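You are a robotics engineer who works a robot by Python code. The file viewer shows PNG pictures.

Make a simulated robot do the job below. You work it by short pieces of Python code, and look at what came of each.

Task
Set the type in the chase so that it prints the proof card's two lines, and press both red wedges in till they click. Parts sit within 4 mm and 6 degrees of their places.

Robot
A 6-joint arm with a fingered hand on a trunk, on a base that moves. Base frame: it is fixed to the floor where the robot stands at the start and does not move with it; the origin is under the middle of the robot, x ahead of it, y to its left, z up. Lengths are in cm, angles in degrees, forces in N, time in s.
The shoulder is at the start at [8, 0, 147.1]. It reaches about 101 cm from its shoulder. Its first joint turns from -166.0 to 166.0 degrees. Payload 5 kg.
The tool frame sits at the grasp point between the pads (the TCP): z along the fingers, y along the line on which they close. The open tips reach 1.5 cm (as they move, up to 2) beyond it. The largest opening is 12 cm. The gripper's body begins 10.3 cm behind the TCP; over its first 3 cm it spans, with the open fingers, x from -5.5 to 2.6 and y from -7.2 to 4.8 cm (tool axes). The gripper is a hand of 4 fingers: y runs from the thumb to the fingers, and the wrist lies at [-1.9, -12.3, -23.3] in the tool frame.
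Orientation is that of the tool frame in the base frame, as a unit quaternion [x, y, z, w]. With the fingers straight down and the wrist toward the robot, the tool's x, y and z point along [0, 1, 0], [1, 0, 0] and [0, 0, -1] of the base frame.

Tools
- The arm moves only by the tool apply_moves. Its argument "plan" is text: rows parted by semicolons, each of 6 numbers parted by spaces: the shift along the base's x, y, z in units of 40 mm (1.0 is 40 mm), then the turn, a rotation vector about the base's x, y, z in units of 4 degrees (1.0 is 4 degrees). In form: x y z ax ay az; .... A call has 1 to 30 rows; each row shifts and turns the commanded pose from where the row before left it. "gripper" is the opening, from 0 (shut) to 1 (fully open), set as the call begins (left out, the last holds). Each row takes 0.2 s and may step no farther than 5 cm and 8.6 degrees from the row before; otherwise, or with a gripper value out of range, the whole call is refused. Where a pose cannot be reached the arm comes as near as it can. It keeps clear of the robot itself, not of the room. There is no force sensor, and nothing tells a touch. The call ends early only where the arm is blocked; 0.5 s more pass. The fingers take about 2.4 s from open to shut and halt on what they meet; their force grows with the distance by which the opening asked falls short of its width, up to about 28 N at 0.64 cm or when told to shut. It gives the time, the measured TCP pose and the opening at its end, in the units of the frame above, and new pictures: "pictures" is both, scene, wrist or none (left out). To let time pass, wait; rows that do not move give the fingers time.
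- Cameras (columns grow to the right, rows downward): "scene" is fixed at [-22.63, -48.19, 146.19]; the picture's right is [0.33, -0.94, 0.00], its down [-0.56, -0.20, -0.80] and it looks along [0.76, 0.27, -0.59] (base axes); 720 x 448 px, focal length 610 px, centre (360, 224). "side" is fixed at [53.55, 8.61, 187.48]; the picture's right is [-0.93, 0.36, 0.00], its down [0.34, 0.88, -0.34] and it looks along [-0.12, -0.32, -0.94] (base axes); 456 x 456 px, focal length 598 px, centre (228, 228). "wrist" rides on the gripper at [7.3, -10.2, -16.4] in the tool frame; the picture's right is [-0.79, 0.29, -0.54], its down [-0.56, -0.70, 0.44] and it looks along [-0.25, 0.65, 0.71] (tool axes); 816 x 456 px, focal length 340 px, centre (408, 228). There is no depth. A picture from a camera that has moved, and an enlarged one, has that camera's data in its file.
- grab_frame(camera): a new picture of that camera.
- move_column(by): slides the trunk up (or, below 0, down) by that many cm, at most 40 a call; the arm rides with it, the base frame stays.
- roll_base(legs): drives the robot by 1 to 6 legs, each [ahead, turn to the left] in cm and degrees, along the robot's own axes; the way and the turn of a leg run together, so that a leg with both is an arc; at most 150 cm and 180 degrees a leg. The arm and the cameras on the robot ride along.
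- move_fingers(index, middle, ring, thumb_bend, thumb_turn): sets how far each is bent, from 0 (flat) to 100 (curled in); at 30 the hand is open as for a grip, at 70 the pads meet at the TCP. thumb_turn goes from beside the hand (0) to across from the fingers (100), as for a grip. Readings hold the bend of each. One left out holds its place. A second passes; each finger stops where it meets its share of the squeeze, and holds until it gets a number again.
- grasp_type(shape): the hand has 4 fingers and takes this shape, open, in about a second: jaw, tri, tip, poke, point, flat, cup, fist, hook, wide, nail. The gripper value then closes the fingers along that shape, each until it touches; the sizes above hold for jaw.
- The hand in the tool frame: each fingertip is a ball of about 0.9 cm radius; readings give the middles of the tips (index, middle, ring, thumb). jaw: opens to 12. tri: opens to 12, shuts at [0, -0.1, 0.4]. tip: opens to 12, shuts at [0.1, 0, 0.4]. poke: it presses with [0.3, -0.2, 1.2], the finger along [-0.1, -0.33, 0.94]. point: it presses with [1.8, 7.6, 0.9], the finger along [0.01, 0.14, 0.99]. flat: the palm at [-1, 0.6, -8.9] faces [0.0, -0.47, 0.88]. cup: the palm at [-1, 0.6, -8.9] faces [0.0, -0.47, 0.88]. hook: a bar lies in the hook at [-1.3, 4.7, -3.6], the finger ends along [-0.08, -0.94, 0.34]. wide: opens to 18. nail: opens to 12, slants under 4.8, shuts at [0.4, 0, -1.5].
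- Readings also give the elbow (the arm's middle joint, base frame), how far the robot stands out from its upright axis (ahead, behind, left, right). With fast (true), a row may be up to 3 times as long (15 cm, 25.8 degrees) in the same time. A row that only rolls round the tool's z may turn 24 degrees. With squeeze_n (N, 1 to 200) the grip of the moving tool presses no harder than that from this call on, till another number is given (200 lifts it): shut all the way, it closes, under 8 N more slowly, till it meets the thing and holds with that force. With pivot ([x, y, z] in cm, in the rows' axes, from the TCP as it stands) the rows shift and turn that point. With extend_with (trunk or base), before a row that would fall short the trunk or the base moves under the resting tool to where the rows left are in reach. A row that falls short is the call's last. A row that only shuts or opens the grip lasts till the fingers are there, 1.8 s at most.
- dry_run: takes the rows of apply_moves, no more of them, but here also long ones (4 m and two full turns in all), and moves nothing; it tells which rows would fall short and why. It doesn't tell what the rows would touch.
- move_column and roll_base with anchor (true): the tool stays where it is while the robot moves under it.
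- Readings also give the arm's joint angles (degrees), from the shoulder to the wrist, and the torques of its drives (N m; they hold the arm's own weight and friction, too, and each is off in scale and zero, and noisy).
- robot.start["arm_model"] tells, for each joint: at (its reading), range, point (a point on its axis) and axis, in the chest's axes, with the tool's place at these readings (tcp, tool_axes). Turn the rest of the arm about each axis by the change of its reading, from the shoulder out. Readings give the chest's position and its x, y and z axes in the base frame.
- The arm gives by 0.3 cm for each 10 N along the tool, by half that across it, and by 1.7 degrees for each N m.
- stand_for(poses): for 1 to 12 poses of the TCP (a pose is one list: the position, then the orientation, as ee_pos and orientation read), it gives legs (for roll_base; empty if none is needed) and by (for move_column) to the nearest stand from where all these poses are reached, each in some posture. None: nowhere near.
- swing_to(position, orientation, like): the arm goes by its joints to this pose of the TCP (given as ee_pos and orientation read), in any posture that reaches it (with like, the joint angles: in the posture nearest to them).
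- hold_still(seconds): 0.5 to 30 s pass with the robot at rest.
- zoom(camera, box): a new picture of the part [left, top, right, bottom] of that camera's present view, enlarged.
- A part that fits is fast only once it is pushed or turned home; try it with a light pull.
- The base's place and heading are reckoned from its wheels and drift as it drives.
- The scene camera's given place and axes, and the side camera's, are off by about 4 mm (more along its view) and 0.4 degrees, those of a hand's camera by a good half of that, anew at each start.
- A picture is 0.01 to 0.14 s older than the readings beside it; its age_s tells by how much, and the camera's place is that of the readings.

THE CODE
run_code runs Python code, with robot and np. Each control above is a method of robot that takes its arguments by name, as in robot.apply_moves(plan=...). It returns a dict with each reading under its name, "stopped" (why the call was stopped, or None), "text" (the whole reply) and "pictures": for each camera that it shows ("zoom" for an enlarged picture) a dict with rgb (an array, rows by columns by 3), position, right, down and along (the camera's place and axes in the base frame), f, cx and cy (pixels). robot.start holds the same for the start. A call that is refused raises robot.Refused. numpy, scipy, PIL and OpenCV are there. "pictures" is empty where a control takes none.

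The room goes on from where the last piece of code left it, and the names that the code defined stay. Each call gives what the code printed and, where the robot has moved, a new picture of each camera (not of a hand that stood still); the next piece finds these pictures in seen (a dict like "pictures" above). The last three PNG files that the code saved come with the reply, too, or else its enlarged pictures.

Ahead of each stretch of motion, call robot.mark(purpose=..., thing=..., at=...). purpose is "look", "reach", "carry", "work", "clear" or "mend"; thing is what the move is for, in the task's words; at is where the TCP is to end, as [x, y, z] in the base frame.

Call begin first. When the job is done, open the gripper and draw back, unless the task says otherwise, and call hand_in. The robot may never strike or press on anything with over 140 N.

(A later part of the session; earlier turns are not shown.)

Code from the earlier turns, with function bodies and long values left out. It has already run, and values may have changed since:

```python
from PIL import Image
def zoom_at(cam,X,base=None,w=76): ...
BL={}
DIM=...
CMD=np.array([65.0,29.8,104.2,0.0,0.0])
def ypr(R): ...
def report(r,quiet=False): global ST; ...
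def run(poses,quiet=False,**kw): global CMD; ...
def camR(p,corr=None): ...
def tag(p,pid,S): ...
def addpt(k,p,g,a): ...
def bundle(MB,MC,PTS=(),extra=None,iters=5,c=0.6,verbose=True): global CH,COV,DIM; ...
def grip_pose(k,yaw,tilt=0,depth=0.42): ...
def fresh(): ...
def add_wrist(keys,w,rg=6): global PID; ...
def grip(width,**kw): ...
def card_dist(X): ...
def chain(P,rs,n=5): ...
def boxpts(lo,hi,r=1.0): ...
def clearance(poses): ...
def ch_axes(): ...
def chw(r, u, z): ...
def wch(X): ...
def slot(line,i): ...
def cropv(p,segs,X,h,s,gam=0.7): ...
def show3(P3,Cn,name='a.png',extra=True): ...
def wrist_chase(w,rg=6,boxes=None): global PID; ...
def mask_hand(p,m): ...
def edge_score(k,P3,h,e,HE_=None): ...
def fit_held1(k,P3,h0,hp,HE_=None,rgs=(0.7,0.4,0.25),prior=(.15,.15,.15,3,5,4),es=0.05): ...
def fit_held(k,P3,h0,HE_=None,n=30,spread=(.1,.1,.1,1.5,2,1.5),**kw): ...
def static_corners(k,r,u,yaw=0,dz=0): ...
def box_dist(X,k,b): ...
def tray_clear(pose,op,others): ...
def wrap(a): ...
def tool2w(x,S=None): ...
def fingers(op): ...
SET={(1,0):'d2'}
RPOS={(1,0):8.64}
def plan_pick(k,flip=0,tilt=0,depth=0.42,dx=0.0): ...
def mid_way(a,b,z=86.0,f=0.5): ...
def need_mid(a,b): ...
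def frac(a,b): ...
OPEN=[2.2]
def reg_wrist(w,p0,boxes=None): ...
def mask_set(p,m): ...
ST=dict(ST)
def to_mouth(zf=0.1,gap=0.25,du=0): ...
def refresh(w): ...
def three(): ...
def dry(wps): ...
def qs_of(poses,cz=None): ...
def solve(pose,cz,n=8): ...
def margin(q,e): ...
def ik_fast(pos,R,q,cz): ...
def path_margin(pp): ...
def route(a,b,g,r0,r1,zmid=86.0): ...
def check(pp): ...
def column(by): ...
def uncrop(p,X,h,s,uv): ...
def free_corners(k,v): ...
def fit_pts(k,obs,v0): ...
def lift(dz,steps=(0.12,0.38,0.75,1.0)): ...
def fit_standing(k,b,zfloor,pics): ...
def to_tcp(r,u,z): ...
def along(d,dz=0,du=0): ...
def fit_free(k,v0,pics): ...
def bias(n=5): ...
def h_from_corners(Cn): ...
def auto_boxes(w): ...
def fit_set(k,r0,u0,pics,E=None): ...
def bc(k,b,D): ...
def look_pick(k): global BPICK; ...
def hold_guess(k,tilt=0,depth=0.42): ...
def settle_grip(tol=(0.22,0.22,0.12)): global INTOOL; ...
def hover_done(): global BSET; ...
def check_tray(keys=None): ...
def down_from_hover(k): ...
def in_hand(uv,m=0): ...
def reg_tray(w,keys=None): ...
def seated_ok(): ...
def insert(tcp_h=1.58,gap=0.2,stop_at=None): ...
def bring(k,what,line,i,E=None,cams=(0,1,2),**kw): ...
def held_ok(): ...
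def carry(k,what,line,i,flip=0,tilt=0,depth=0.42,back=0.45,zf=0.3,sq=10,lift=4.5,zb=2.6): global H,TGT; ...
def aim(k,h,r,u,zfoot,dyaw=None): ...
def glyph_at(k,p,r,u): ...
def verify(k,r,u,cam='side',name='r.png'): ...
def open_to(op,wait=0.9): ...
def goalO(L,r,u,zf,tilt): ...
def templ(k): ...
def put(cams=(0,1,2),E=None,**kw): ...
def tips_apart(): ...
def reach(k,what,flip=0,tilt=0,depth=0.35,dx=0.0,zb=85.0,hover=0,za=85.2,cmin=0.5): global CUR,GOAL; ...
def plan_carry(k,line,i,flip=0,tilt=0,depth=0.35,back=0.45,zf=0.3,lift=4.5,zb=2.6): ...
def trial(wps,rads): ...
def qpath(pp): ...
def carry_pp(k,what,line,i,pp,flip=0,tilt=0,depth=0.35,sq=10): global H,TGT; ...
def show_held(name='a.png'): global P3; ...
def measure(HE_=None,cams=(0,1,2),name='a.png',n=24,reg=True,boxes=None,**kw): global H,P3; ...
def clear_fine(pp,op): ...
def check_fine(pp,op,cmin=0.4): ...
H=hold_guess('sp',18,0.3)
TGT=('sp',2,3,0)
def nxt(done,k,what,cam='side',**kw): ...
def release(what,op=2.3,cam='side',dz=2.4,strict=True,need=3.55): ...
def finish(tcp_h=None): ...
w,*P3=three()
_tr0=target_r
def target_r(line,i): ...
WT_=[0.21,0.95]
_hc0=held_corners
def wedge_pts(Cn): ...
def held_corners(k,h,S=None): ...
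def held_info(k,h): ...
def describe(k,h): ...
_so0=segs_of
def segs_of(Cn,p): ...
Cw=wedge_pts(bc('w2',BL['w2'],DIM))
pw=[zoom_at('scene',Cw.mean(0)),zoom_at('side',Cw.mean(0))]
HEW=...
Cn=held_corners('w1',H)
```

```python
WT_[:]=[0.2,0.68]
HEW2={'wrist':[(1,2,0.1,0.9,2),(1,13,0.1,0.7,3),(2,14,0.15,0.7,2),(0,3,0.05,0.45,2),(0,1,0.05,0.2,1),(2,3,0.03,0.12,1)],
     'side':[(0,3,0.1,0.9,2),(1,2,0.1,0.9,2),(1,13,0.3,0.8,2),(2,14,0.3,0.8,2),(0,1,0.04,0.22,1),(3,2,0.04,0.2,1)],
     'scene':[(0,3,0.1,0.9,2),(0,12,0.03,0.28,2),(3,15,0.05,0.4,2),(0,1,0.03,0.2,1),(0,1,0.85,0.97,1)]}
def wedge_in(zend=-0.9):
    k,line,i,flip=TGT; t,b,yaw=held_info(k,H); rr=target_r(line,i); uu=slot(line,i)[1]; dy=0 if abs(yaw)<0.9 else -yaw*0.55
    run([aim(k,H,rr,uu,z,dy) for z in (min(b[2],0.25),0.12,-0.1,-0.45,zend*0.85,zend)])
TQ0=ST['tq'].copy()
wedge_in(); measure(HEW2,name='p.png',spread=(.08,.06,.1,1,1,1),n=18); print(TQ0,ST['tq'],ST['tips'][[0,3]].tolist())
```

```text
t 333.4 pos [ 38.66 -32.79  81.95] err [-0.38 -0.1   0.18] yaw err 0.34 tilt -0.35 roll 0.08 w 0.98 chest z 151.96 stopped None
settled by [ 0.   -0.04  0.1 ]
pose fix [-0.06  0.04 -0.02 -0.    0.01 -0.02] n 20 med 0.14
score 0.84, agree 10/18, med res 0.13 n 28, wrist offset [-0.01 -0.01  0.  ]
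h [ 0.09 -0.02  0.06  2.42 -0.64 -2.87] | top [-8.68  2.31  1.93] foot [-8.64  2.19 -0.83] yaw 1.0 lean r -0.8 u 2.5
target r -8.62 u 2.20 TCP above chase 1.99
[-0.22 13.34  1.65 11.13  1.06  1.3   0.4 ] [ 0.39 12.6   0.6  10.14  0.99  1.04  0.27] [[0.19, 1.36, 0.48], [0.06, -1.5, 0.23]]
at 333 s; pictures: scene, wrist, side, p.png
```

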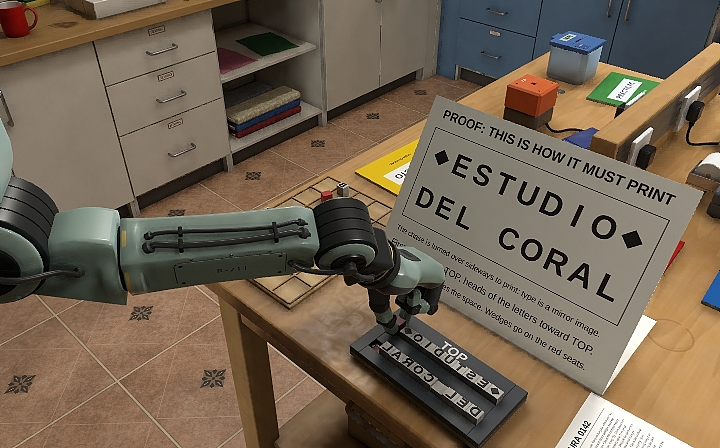

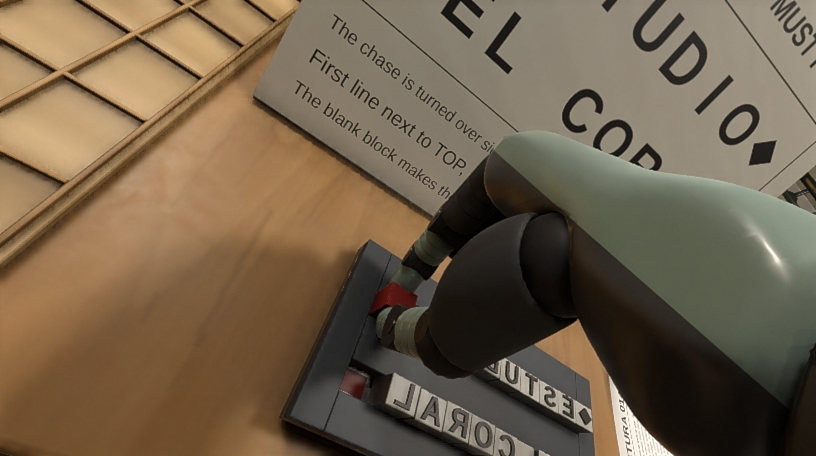

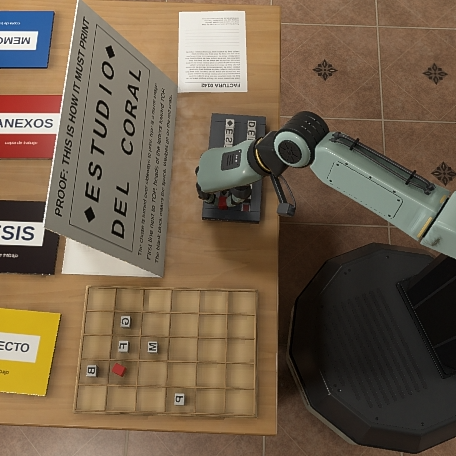

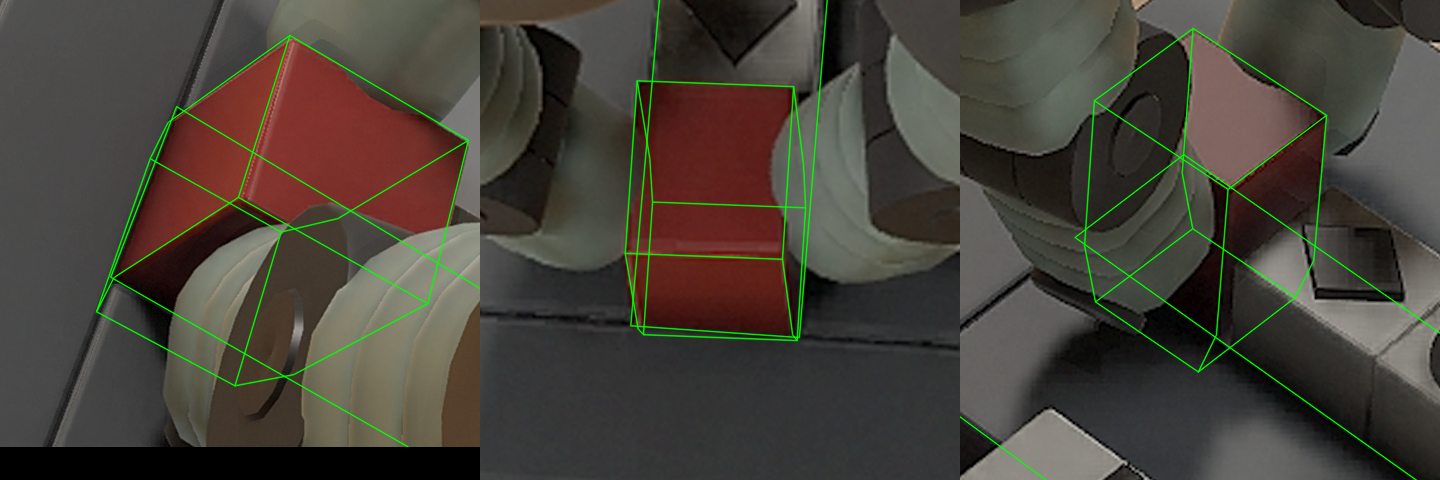

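```python
def fz(tq,tq0):
    """vertical force on the tool from the change of the torques of joints 2 and 4"""
    return (tq-tq0).round(2)
robot.mark(purpose='work',thing='red wedge',at=list(chw(-8.62,2.2,1.65)))
TQ1=ST['tq'].copy(); Z1=CMD[2]
run([along(0.02,-0.15*s*3,-0.08*min(1,2*s)) for s in (0.1,0.35,0.7,1,1)],gripper=0,squeeze_n=28)
measure(HEW2,name='p.png',spread=(.08,.06,.15,1,1,1),n=18,prior=(.15,.15,.3,3,5,4)); print(fz(ST['tq'],TQ0),ST['tips'][[0,3]].tolist())
```

```text
t 334.5 pos [ 38.44 -32.77  81.68] err [-0.52 -0.1   0.36] yaw err 0.59 tilt -0.28 roll -0.23 w 0.93 chest z 151.84 stopped None
settled by [ 0.04 -0.07  0.16]
pose fix [ 0.07  0.05 -0.01  0.    0.   -0.01] n 20 med 0.12
score 0.80, agree 13/18, med res 0.25 n 28, wrist offset [-0.02  0.   -0.02]
h [ 0.11 -0.02 -0.05  1.15 -0.72 -3.26] | top [-8.68  2.25  1.84] foot [-8.64  2.2  -0.93] yaw 1.2 lean r -1.0 u 1.0
target r -8.62 u 2.20 TCP above chase 1.79
[ 0.4  -4.08 -0.78 -3.79 -0.43 -1.02 -0.26] [[0.24, 1.25, 0.49], [0.06, -1.5, 0.23]]
at 335 s; pictures: scene, wrist, side, p.png
```

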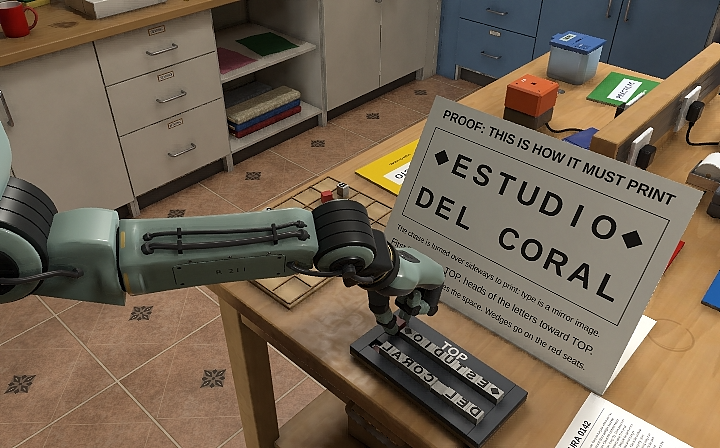

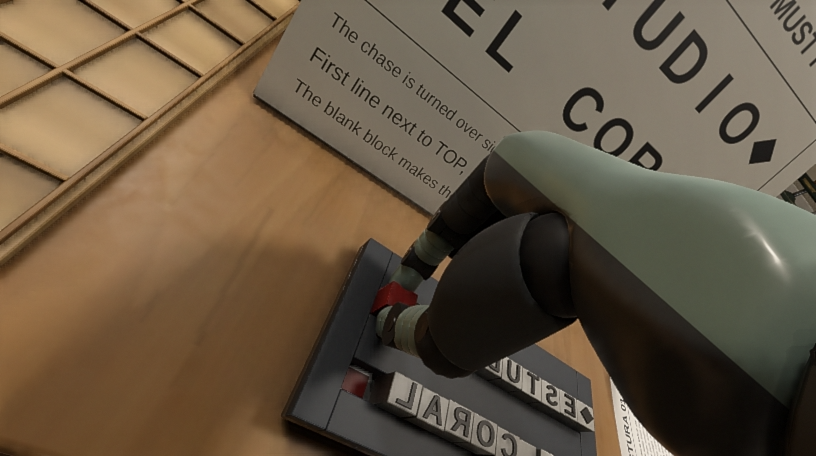

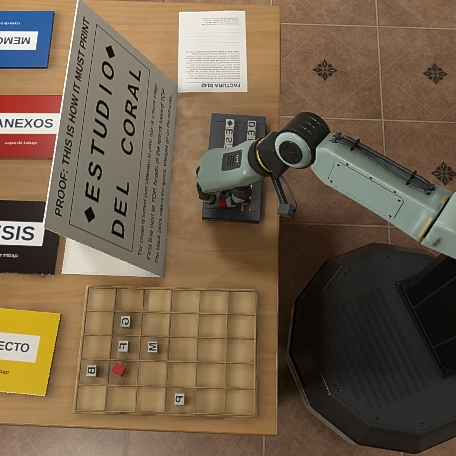

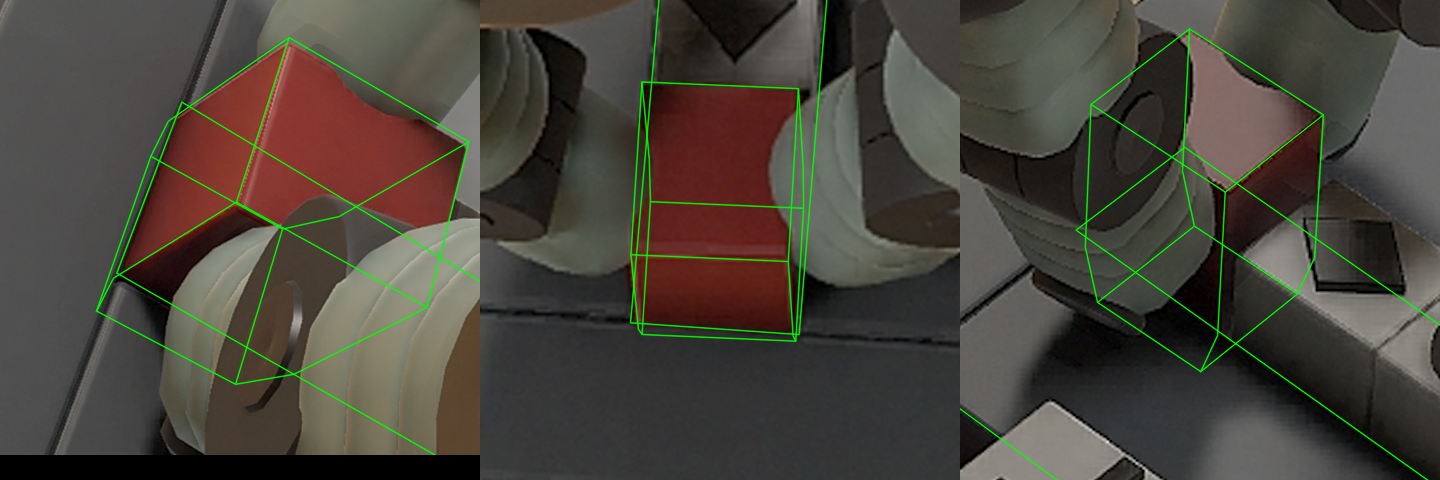

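```python
run([along(0,-0.45*s) for s in (0.3,0.7,1,1,1)])
measure(HEW2,name='p.png',spread=(.08,.06,.15,1,1,1),n=18,prior=(.15,.15,.3,3,5,4)); print(fz(ST['tq'],TQ0),ST['tips'][[0,3]].tolist())
```

```text
t 335.6 pos [ 38.45 -32.79  81.63] err [-0.51 -0.12  0.76] yaw err 0.24 tilt -0.02 roll -0.26 w 0.96 chest z 151.94 stopped None
settled by [ 0.25 -0.01  0.2 ]
pose fix [-0.13  0.    0.   -0.01  0.01 -0.01] n 21 med 0.09
score 0.81, agree 12/18, med res 0.24 n 28, wrist offset [-0.01 -0.   -0.  ]
h [ 0.11 -0.03 -0.05  1.71 -0.7  -3.46] | top [-8.69  2.27  1.84] foot [-8.66  2.2  -0.92] yaw 1.4 lean r -0.6 u 1.4
target r -8.62 u 2.20 TCP above chase 1.78
[ 1.1  -7.12  0.51 -7.39 -1.14 -1.44 -0.24] [[0.24, 1.25, 0.49], [0.06, -1.5, 0.23]]
at 336 s; pictures: scene, wrist, side, p.png
```

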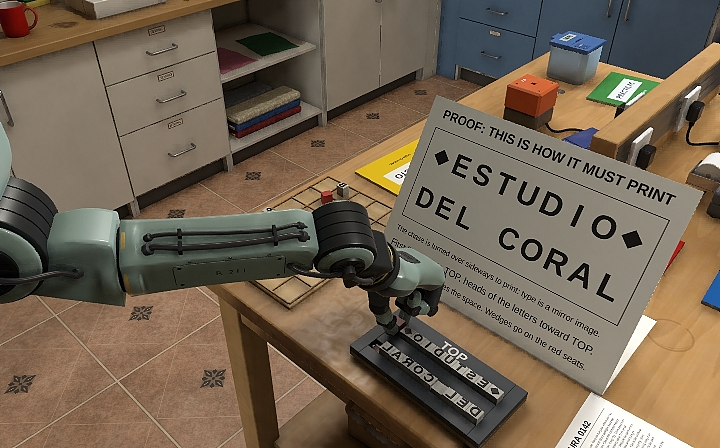

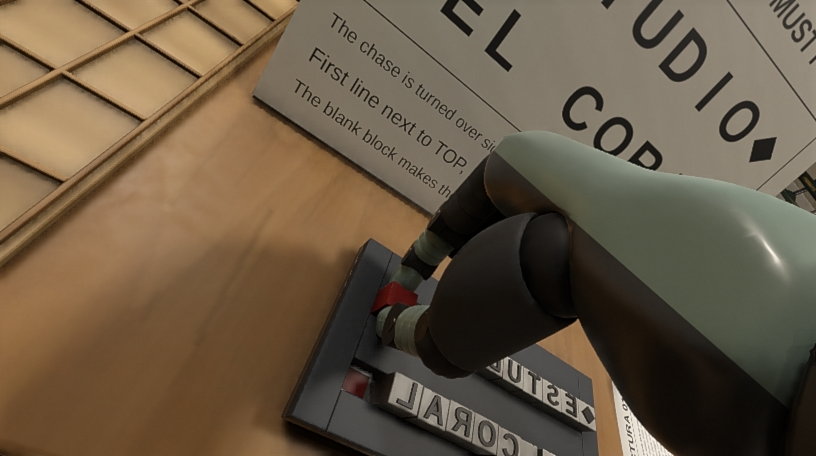

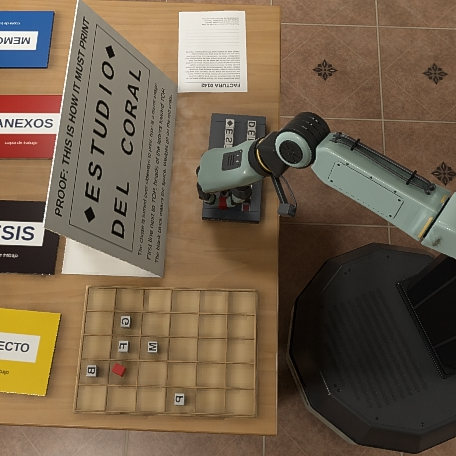

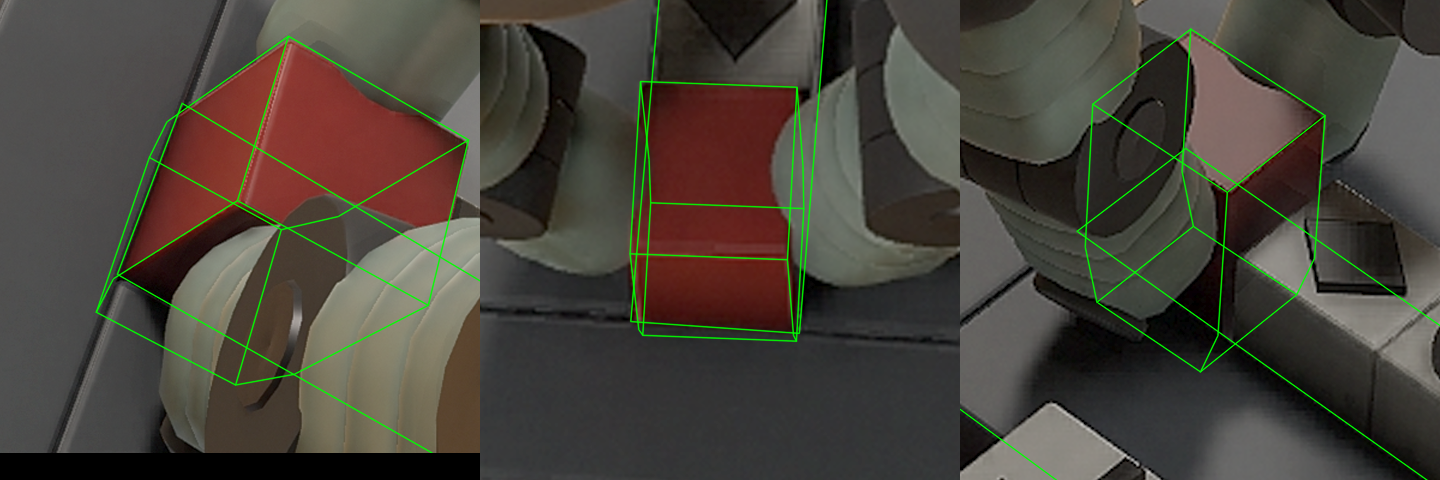

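```python
run([along(0,0.74*s) for s in (0.4,0.8,1)]); print(fz(ST['tq'],TQ0))
run([along(0,0.33*s) for s in (0,0,0.4,0.8,1,1)],gripper=0,squeeze_n=4)
measure(HEW2,name='p.png',spread=(.08,.06,.2,1,1,1),n=24,prior=(.15,.15,.4,3,5,4)); print(fz(ST['tq'],TQ0),ST['tips'][[0,3]].tolist())
```

```text
t 336.4 pos [ 38.44 -32.79  81.71] err [-0.52 -0.12  0.1 ] yaw err 0.50 tilt 0.00 roll 0.00 w 0.93 chest z 151.93 stopped None
[ 1.04 -1.71 -0.77 -1.65 -0.03 -0.48 -0.16]
t 337.9 pos [ 38.43 -32.78  81.9 ] err [-0.53 -0.11 -0.04] yaw err 0.50 tilt 0.06 roll 0.10 w 0.96 chest z 152.01 stopped None
settled by [0.11 0.14 0.04]
pose fix [ 0.01 -0.12  0.04 -0.01  0.01 -0.02] n 20 med 0.15
score 0.80, agree 7/24, med res 0.21 n 28, wrist offset [-0.02 -0.01 -0.  ]
h [ 0.07 -0.06  0.12 -0.37 -0.98 -3.22] | top [-8.67  2.19  1.82] foot [-8.63  2.21 -0.94] yaw 1.3 lean r -0.8 u -0.3
target r -8.62 u 2.20 TCP above chase 1.94
[ 0.5   0.39  0.03  0.76  0.29 -0.04 -0.26] [[0.23, 1.4, 0.49], [-0.1, -1.62, 0.42]]
at 338 s; pictures: scene, wrist, side, p.png
```

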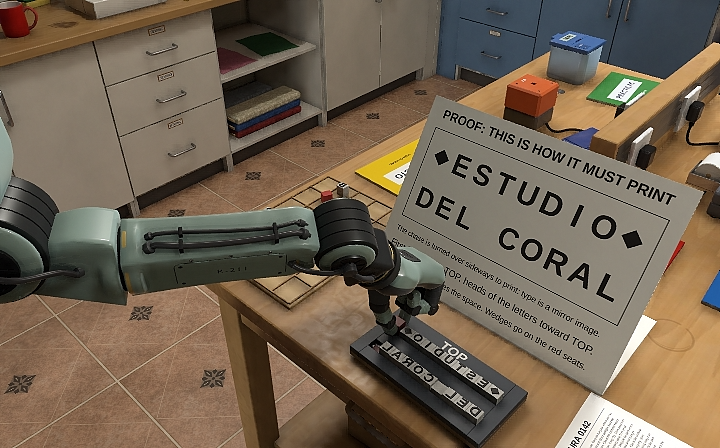

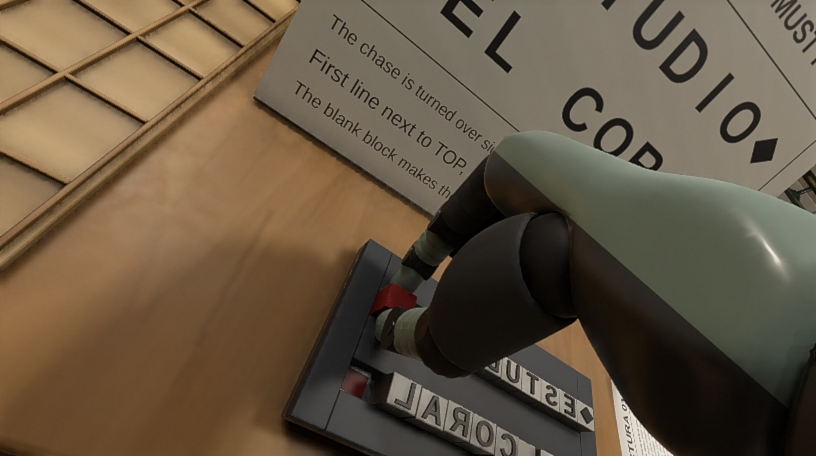

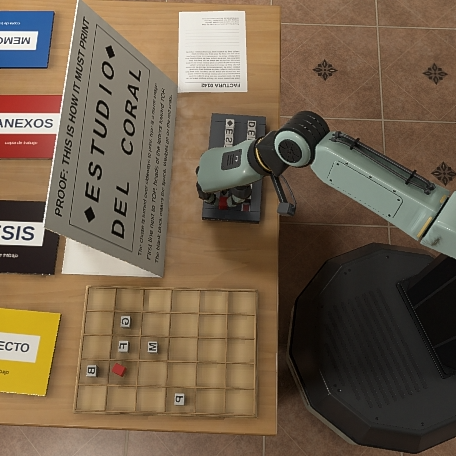

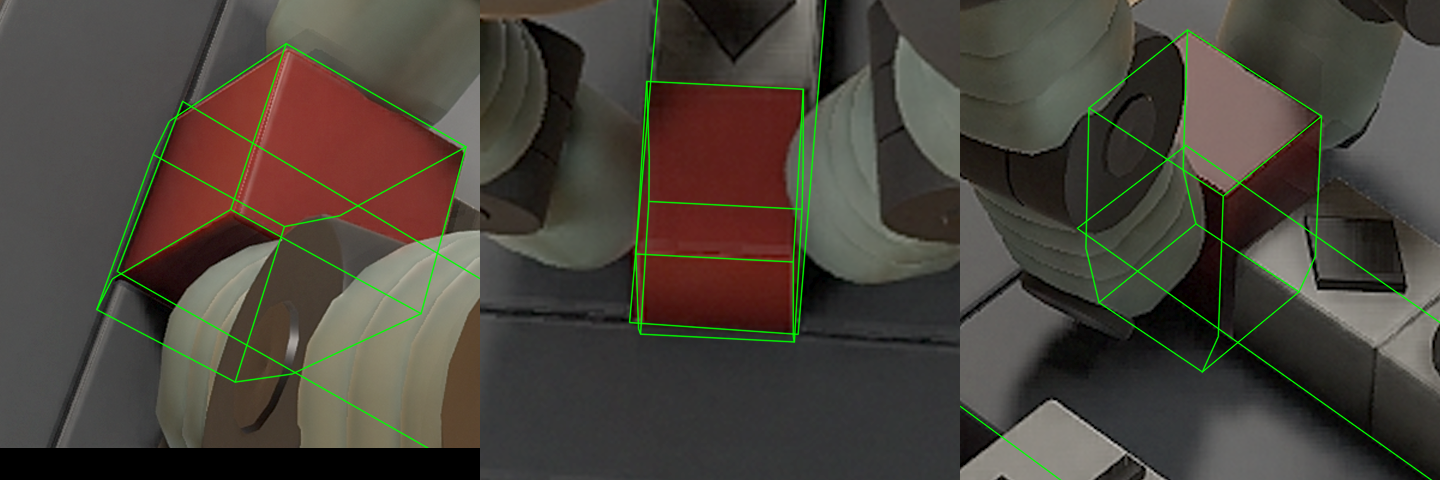

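```python
run([along(0,0.25*s) for s in (0.5,1,1)])
H[2]+=0.1
measure(HEW2,name='p.png',spread=(.08,.06,.2,1,1,1),n=24,prior=(.15,.15,.4,3,5,4)); print(fz(ST['tq'],TQ0),ST['tips'][[0,3]].tolist())
```

```text
t 338.6 pos [ 38.54 -32.75  82.01] err [-0.42 -0.08 -0.18] yaw err 0.50 tilt 0.06 roll 0.10 w 1.12 chest z 152.01 stopped None
settled by [-0.07 -0.    0.09]
pose fix [ 0.07 -0.01  0.02 -0.    0.   -0.01] n 20 med 0.11
score 0.81, agree 9/24, med res 0.20 n 28, wrist offset [-0.02  0.   -0.01]
h [ 0.07 -0.07  0.25 -1.07 -1.11 -3.35] | top [-8.66  2.18  1.83] foot [-8.62  2.23 -0.94] yaw 1.3 lean r -1.0 u -1.0
target r -8.62 u 2.20 TCP above chase 2.07
[-0.08  1.85 -0.24  1.31  0.42  0.07 -0.04] [[0.23, 1.4, 0.49], [-0.08, -1.54, 0.26]]
at 339 s; pictures: scene, wrist, side, p.png
```

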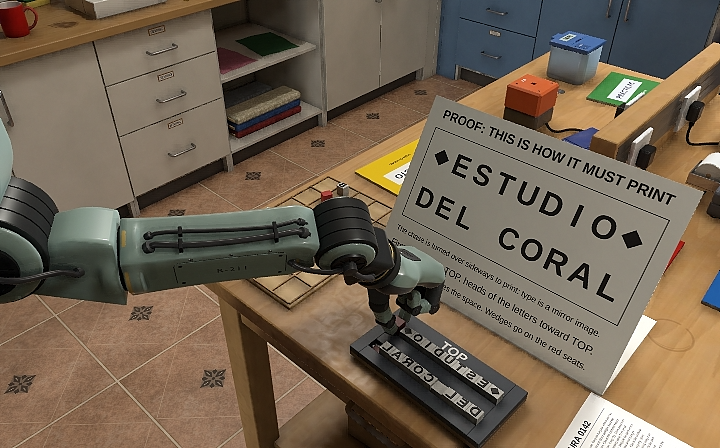

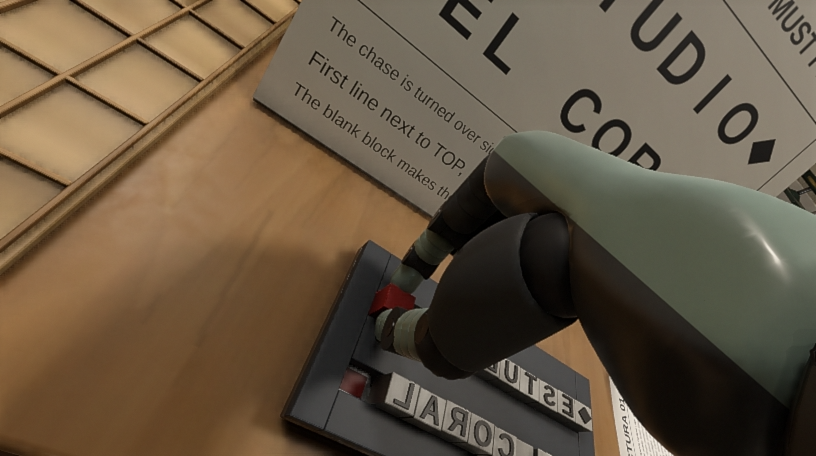

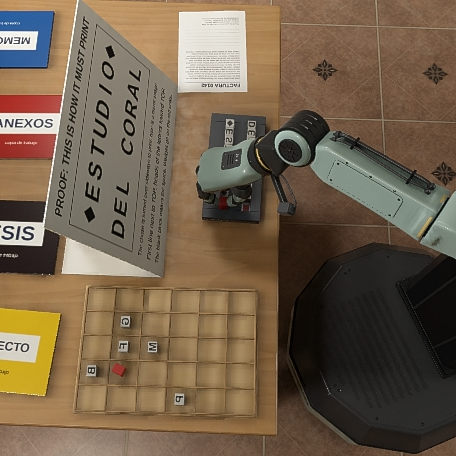

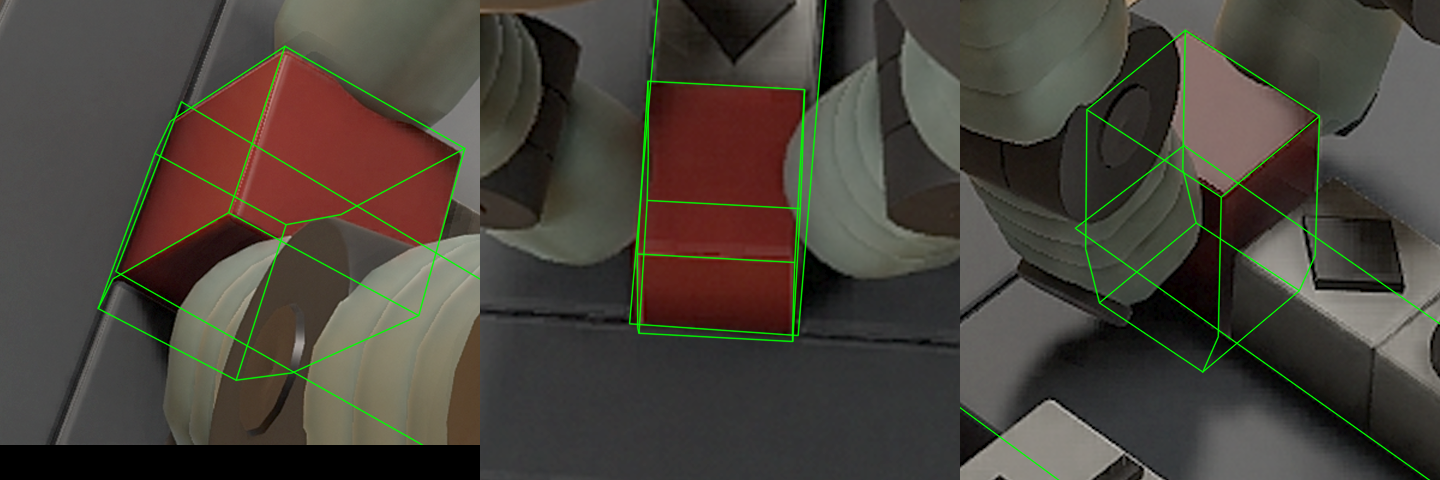

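```python
robot.mark(purpose='clear',thing='red wedge',at=list(CMD[:3]+[0,0,2.4]))
grip(2.3,squeeze_n=14); OPEN[0]=2.3; report(robot.hold_still(seconds=0.5)); print(tips_apart()); assert tips_apart()>3.7
lift(2.2); SET[(1,9)]='w1'; RPOS[(1,9)]=-8.64
g,o=plan_pick('w2',180,0,0.45)
reach('w2','red wedge',flip=180,depth=0.45,zb=85.8,za=85.6,hover=2.0 if o<2.2 else 0)
if o<2.2: down_from_hover('w2')
w=look_pick('w2')
```

```text
t 340.3 pos [ 38.45 -32.81  82.25] err [-0.51 -0.14  0.06] yaw err 0.50 tilt 0.06 roll 0.10 w 2.23 chest z 152.01 stopped None
t 340.8 pos [ 38.45 -32.8   82.25] err [-0.51 -0.13  0.06] yaw err 0.50 tilt 0.06 roll 0.10 w 2.15 chest z 152.01 stopped None
4.2
t 342.0 pos [ 38.49 -32.7   84.5 ] err [-0.47 -0.03  0.11] yaw err 0.50 tilt 0.06 roll 0.10 w 2.15 chest z 152.01 stopped None
w2 open 2.1 dy 0.04 clear 0.22 [(0.22, 'F'), (2.47, 'B')]
tray differs at []
w2 open 2.1 dy 0.04 clear 0.22 [(0.22, 'F'), (2.47, 'B')]
via [[46.0, -20.0, 86.0, -2.0, 0.0]] joint margin 14
14 rows; card clearance 5.5; every row is in reach
t 345.4 pos [66.87 -9.89 83.51] err [-0.38 -0.04 -0.03] yaw err 0.31 tilt -0.04 roll 0.11 w 2.15 chest z 152.01 stopped None
hover fix [-0.02 -0.04  0.08  0.05  0.02 -0.01] ['M', 'P'] to go [ 0.01 -0.08 -1.95]
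t 346.9 pos [66.73 -9.96 81.74] err [-0.52 -0.04  0.15] yaw err 0.31 tilt -0.04 roll 0.11 w 2.15 chest z 152.01 stopped None
pose fix [-0.1  -0.06 -0.03 -0.03 -0.02  0.12] ['M', 'P'] 
sort top in tool [ 0.05 -0.09  0.  ] wanted [ 0.08 -0.04 -0.03] model shift [-0.01  0.06  0.06] tips [[0.11, 2.0, 0.52], [0.03, -2.2, 0.35]]
strong edges 6
Traceback (most recent call last):
  File "code144", line 7, in <module>
    w=look_pick('w2')
  File "code62", line 9, in look_pick
    if strong<7: raise RuntimeError('sort not seen between the pads')
                 ^^^^^^^^^^^^^^^^^^^^^^^^^^^^^^^^^^^^^^^^^^^^^^^^^^^^
RuntimeError: sort not seen between the pads
at 347 s; pictures: scene, wrist, side, a.png
```

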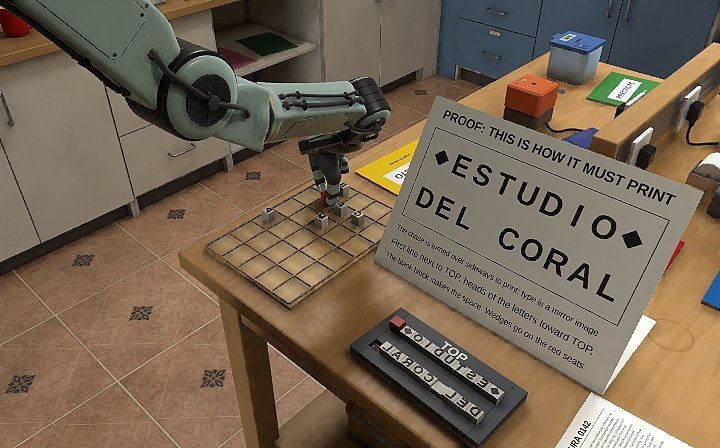

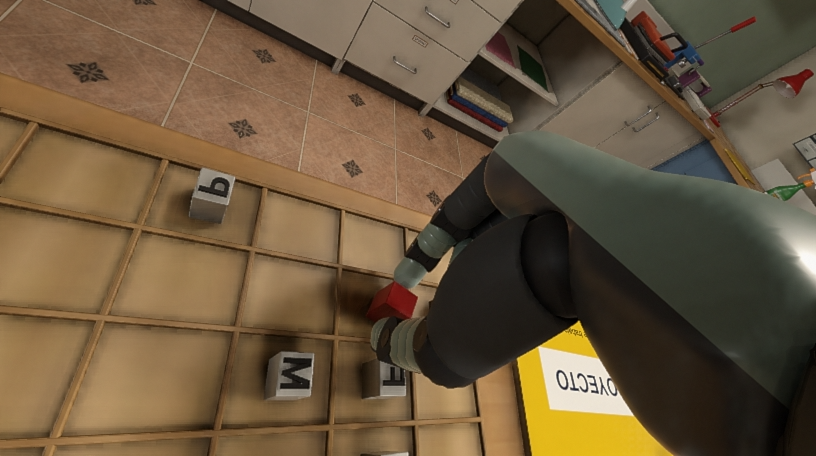

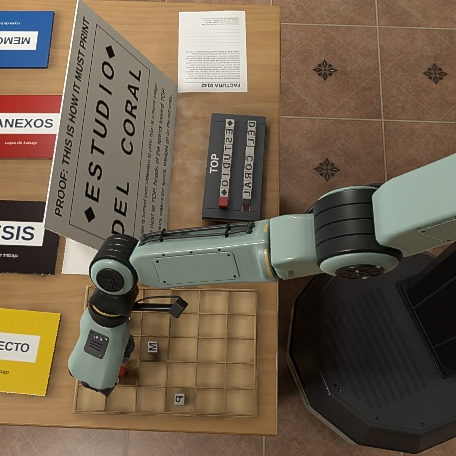

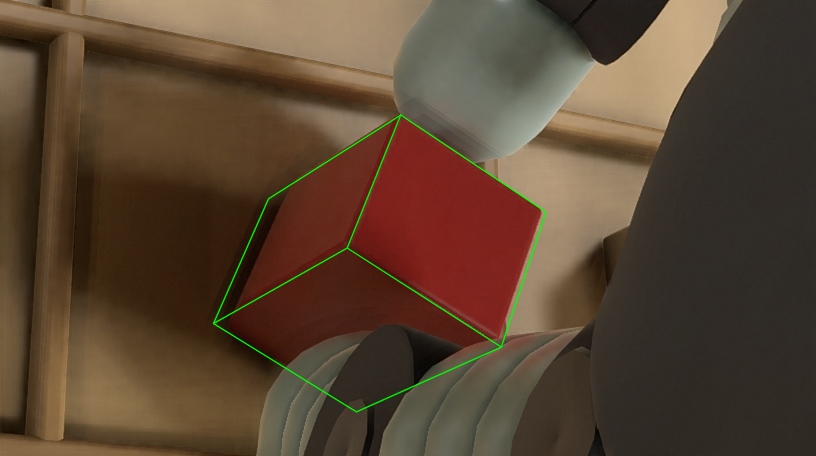

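```python
settle_grip(); carry('w2','red wedge',2,9,depth=0.45,back=0.25,lift=4.8,sq=14,zb=2.8)
H[3]=1.5; H[5]=-2
measure(HEW,n=30,spread=(.1,.1,.1,2.5,2,1.5)); hover_done(); check_tray()
```

```text
via [] joint margin 12
15 rows; card clearance 3.5; every row is in reach
t 348.2 pos [66.72 -9.94 81.69] err [-0.53 -0.02  0.1 ] yaw err 0.31 tilt -0.04 roll 0.11 w 1.06 chest z 152.01 stopped None
t 351.6 pos [ 34.71 -30.74  82.9 ] err [-0.38 -0.2  -0.07] yaw err 0.34 tilt 0.12 roll 0.19 w 0.92 chest z 152.01 stopped None
settled by [0.15 0.18 0.23]
pose fix [-0.13 -0.04 -0.01 -0.02  0.02 -0.  ] n 19 med 0.06
score 0.82, agree 16/30, med res 0.32 n 41, wrist offset [-0.03  0.01 -0.01]
h [ 0.04 -0.07  0.09 -0.11  0.63 -3.01] | top [-8.94 -2.2   2.99] foot [-8.97 -2.2   0.22] yaw 1.9 lean r 0.8 u -0.0
target r -8.62 u -2.20 TCP above chase 3.08
tray differs at []
at 352 s; pictures: scene, wrist, side, a.png
```

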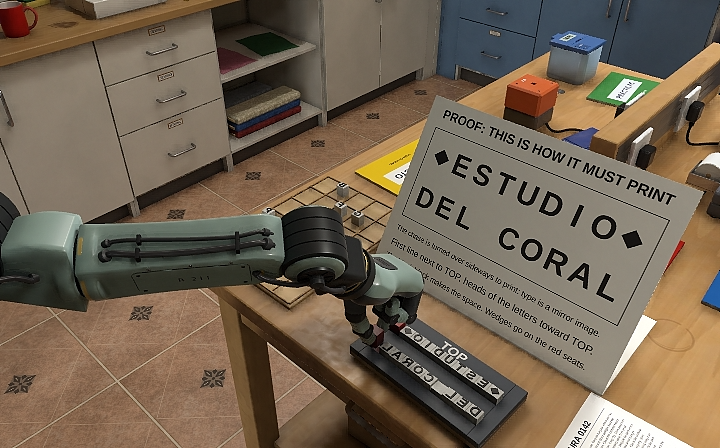

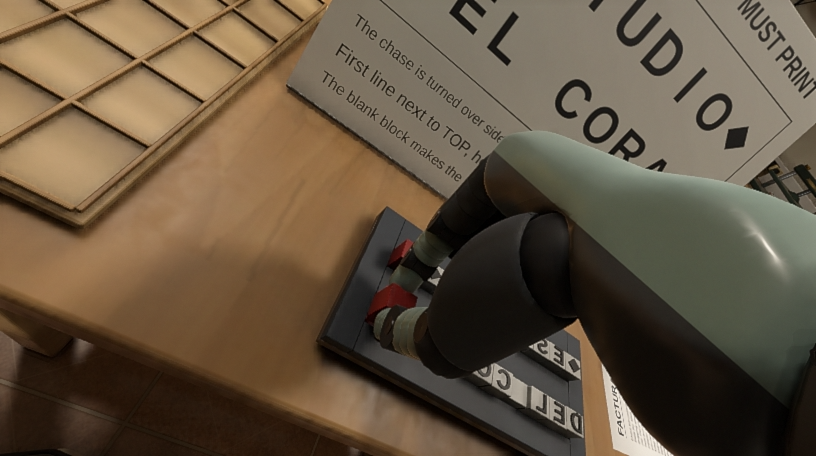

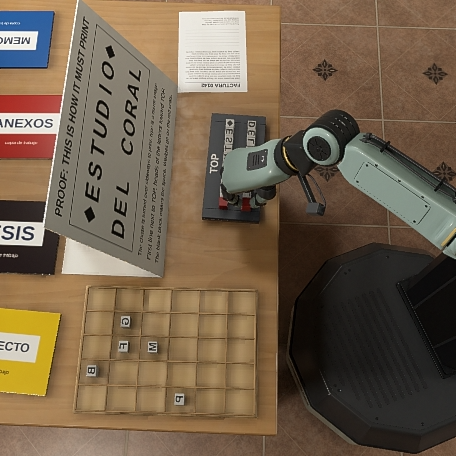

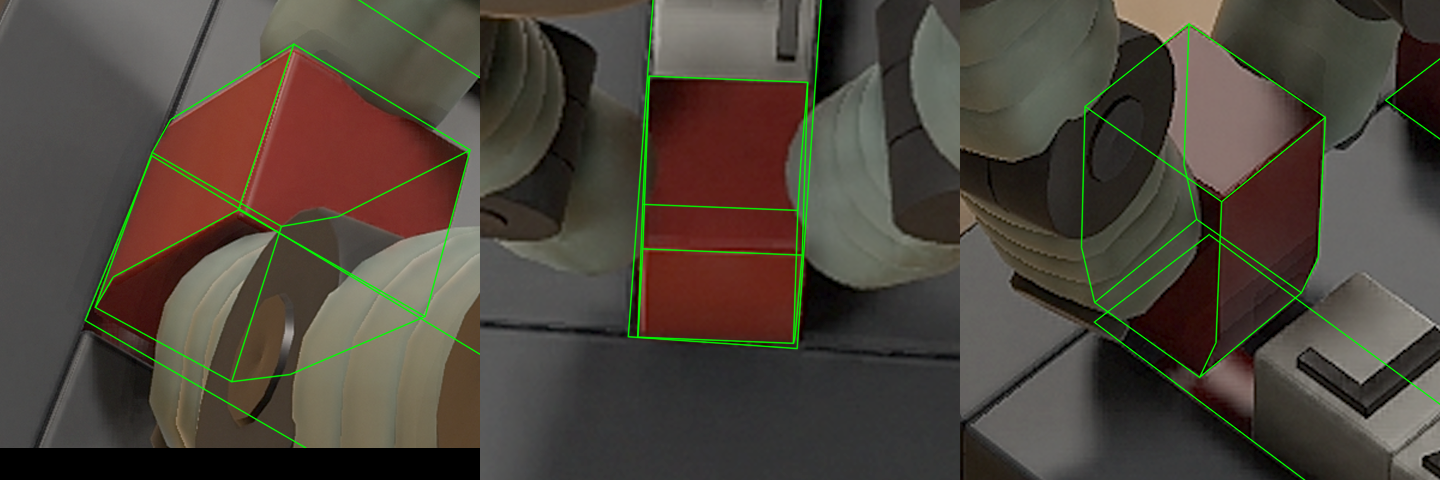

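```python
TQ0=ST['tq'].copy()
wedge_in(); measure(HEW2,name='p.png',spread=(.08,.06,.1,1,1,1),n=18); print(fz(ST['tq'],TQ0),ST['tips'][[0,3]].tolist())
```

```text
t 352.9 pos [ 34.56 -30.92  81.88] err [-0.39 -0.06  0.04] yaw err 0.31 tilt 0.12 roll 0.20 w 0.91 chest z 152.01 stopped None
settled by [-0.05 -0.04  0.09]
pose fix [ 0.06  0.02  0.01  0.   -0.01 -0.01] n 13 med 0.03
score 0.80, agree 10/18, med res 0.25 n 28, wrist offset [-0.03  0.01 -0.02]
h [ 0.07 -0.09  0.03 -0.35 -0.15 -2.99] | top [-8.6  -2.21  1.9 ] foot [-8.6  -2.2  -0.86] yaw 0.9 lean r 0.0 u -0.2
target r -8.62 u -2.20 TCP above chase 1.93
[ 1.17 -0.38 -0.43  0.06 -0.04 -0.02  0.01] [[0.22, 1.36, 0.48], [-0.03, -1.55, 0.4]]
at 353 s; pictures: scene, wrist, side, p.png
```

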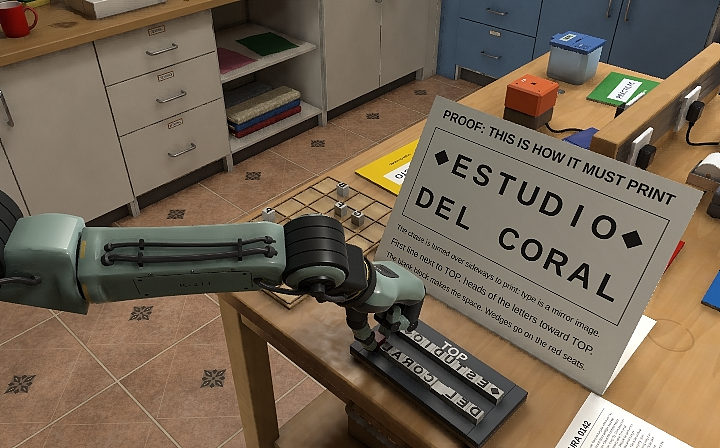

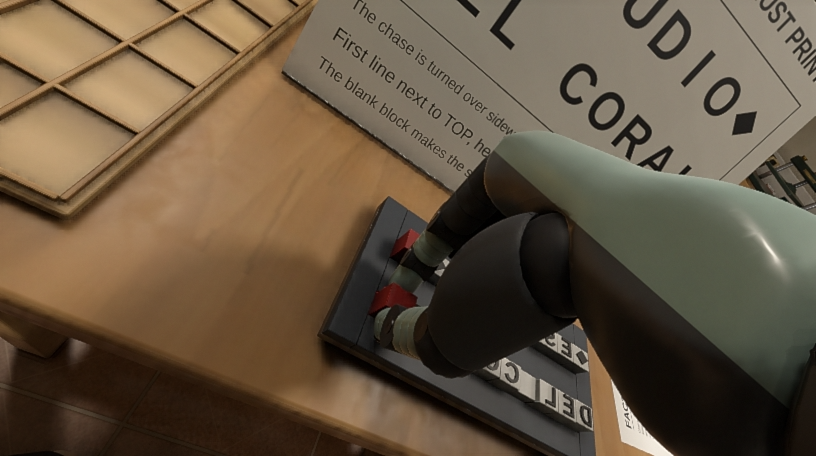

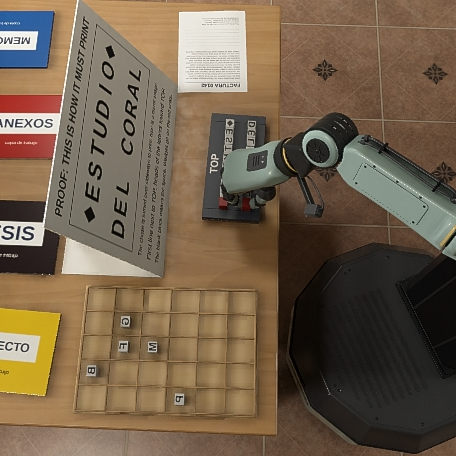

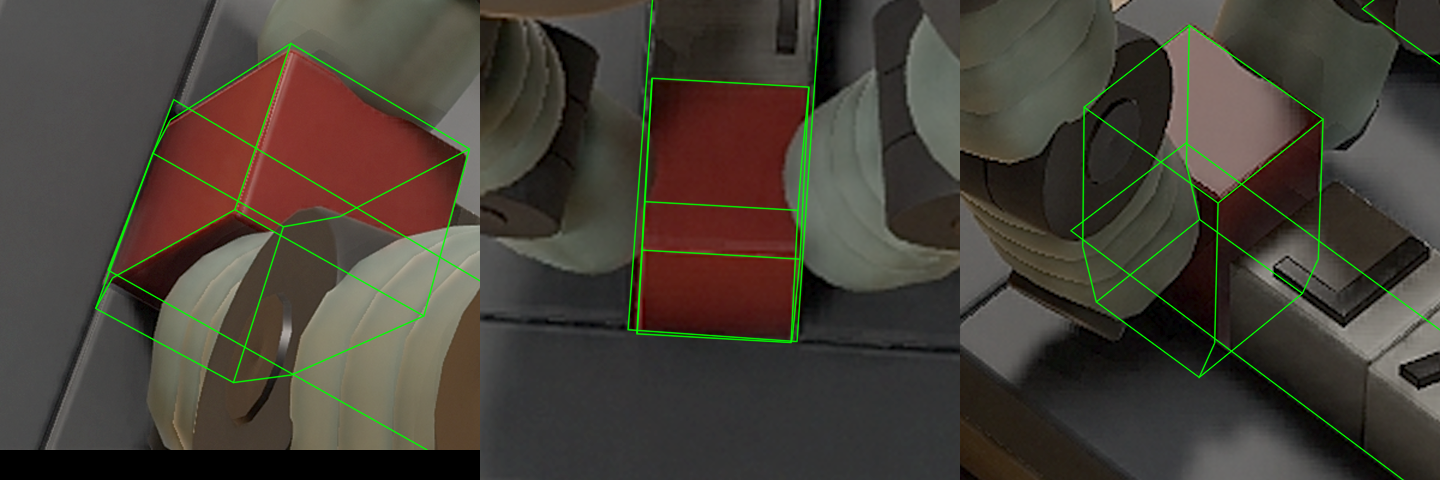

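```python
robot.mark(purpose='work',thing='red wedge',at=list(chw(-8.62,-2.2,1.75)))
run([along(-0.02*min(1,2*s),-0.92*s) for s in (0.05,0.2,0.45,0.7,0.9,1,1,1)],gripper=0,squeeze_n=28)
measure(HEW2,name='p.png',spread=(.08,.06,.15,1,1,1),n=18,prior=(.15,.15,.3,3,5,4)); print(fz(ST['tq'],TQ0),ST['tips'][[0,3]].tolist())
```

```text
t 354.6 pos [ 34.61 -30.86  81.54] err [-0.35 -0.02  0.62] yaw err 0.57 tilt 0.11 roll -0.47 w 0.84 chest z 151.8 stopped None
settled by [-0.02 -0.05  0.28]
pose fix [-0.02  0.02 -0.01 -0.   -0.   -0.01] n 14 med 0.05
score 0.82, agree 4/18, med res 0.24 n 29, wrist offset [-0.03  0.01 -0.02]
h [ 0.08 -0.06 -0.06 -0.95 -0.68 -3.32] | top [-8.65 -2.21  1.82] foot [-8.63 -2.14 -0.94] yaw 1.4 lean r -0.5 u -1.4
target r -8.62 u -2.20 TCP above chase 1.76
[ 1.76 -5.22  0.09 -8.16 -1.87 -0.54 -0.47] [[0.22, 1.36, 0.48], [0.04, -1.52, 0.3]]
at 355 s; pictures: scene, wrist, side, p.png
```

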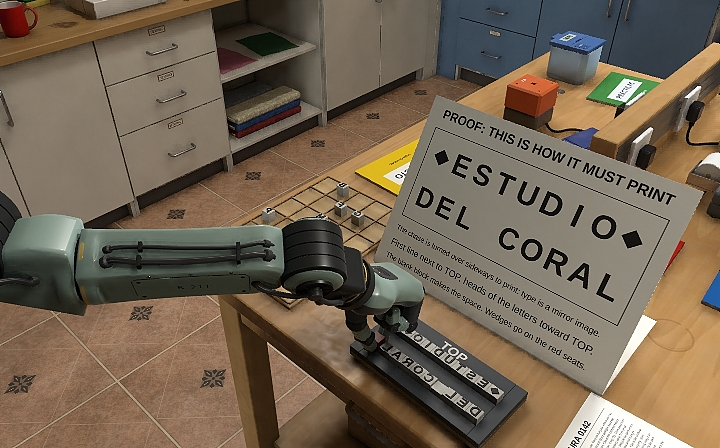

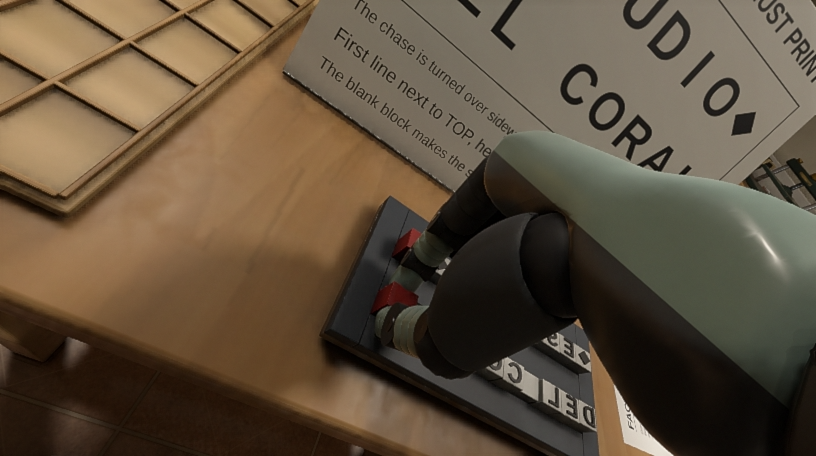

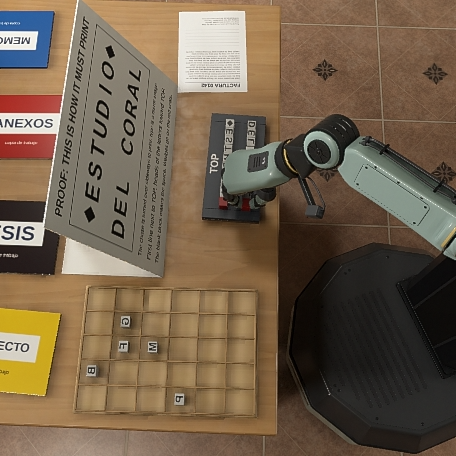

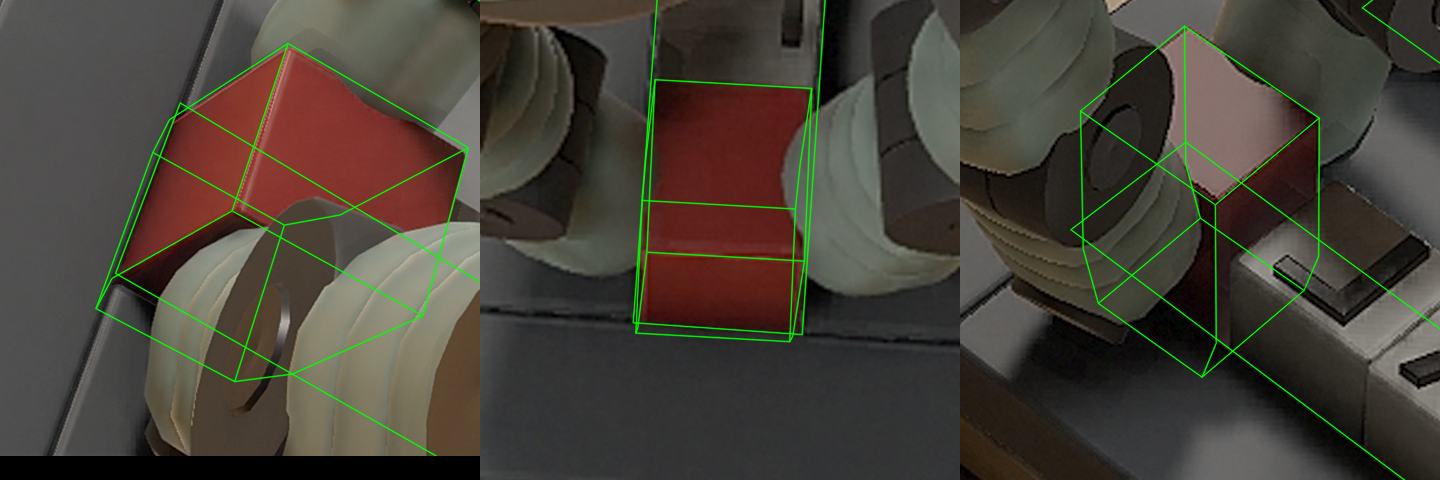

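```python
run([along(0,0.78*s) for s in (0.4,0.8,1)]); print(fz(ST['tq'],TQ0))
run([along(0,0.52*s) for s in (0,0,0.3,0.6,0.85,1,1)],gripper=0,squeeze_n=4)
H[2]+=0.2
measure(HEW2,name='p.png',spread=(.08,.06,.2,1,1,1),n=30,prior=(.15,.15,.4,3,5,4)); print(fz(ST['tq'],TQ0),ST['tips'][[0,3]].tolist())
```

```text
t 355.5 pos [ 34.45 -30.91  81.73] err [-0.51 -0.07  0.03] yaw err 0.41 tilt 0.20 roll -0.12 w 0.8 chest z 151.9 stopped None
[-0.05 -1.99  0.32 -1.46 -0.26 -0.12 -0.02]
t 357.4 pos [ 34.48 -30.98  82.2 ] err [-0.48 -0.14 -0.02] yaw err 0.41 tilt 0.20 roll -0.12 w 0.69 chest z 151.91 stopped None
settled by [0.22 0.02 0.1 ]
pose fix [-0.12  0.04 -0.04 -0.    0.01 -0.01] n 18 med 0.05
score 0.81, agree 20/30, med res 0.22 n 27, wrist offset [-0.01 -0.   -0.01]
h [ 0.1  -0.14  0.05 -0.28 -1.58 -2.56] | top [-8.65 -2.26  2.17] foot [-8.58 -2.24 -0.6 ] yaw 0.5 lean r -1.5 u -0.4
target r -8.62 u -2.20 TCP above chase 2.21
[ 1.15 -0.92  0.41 -0.7  -0.12 -0.32 -0.11] [[0.21, 1.34, 0.58], [-0.02, -1.68, 0.4]]
at 357 s; pictures: scene, wrist, side, p.png
```

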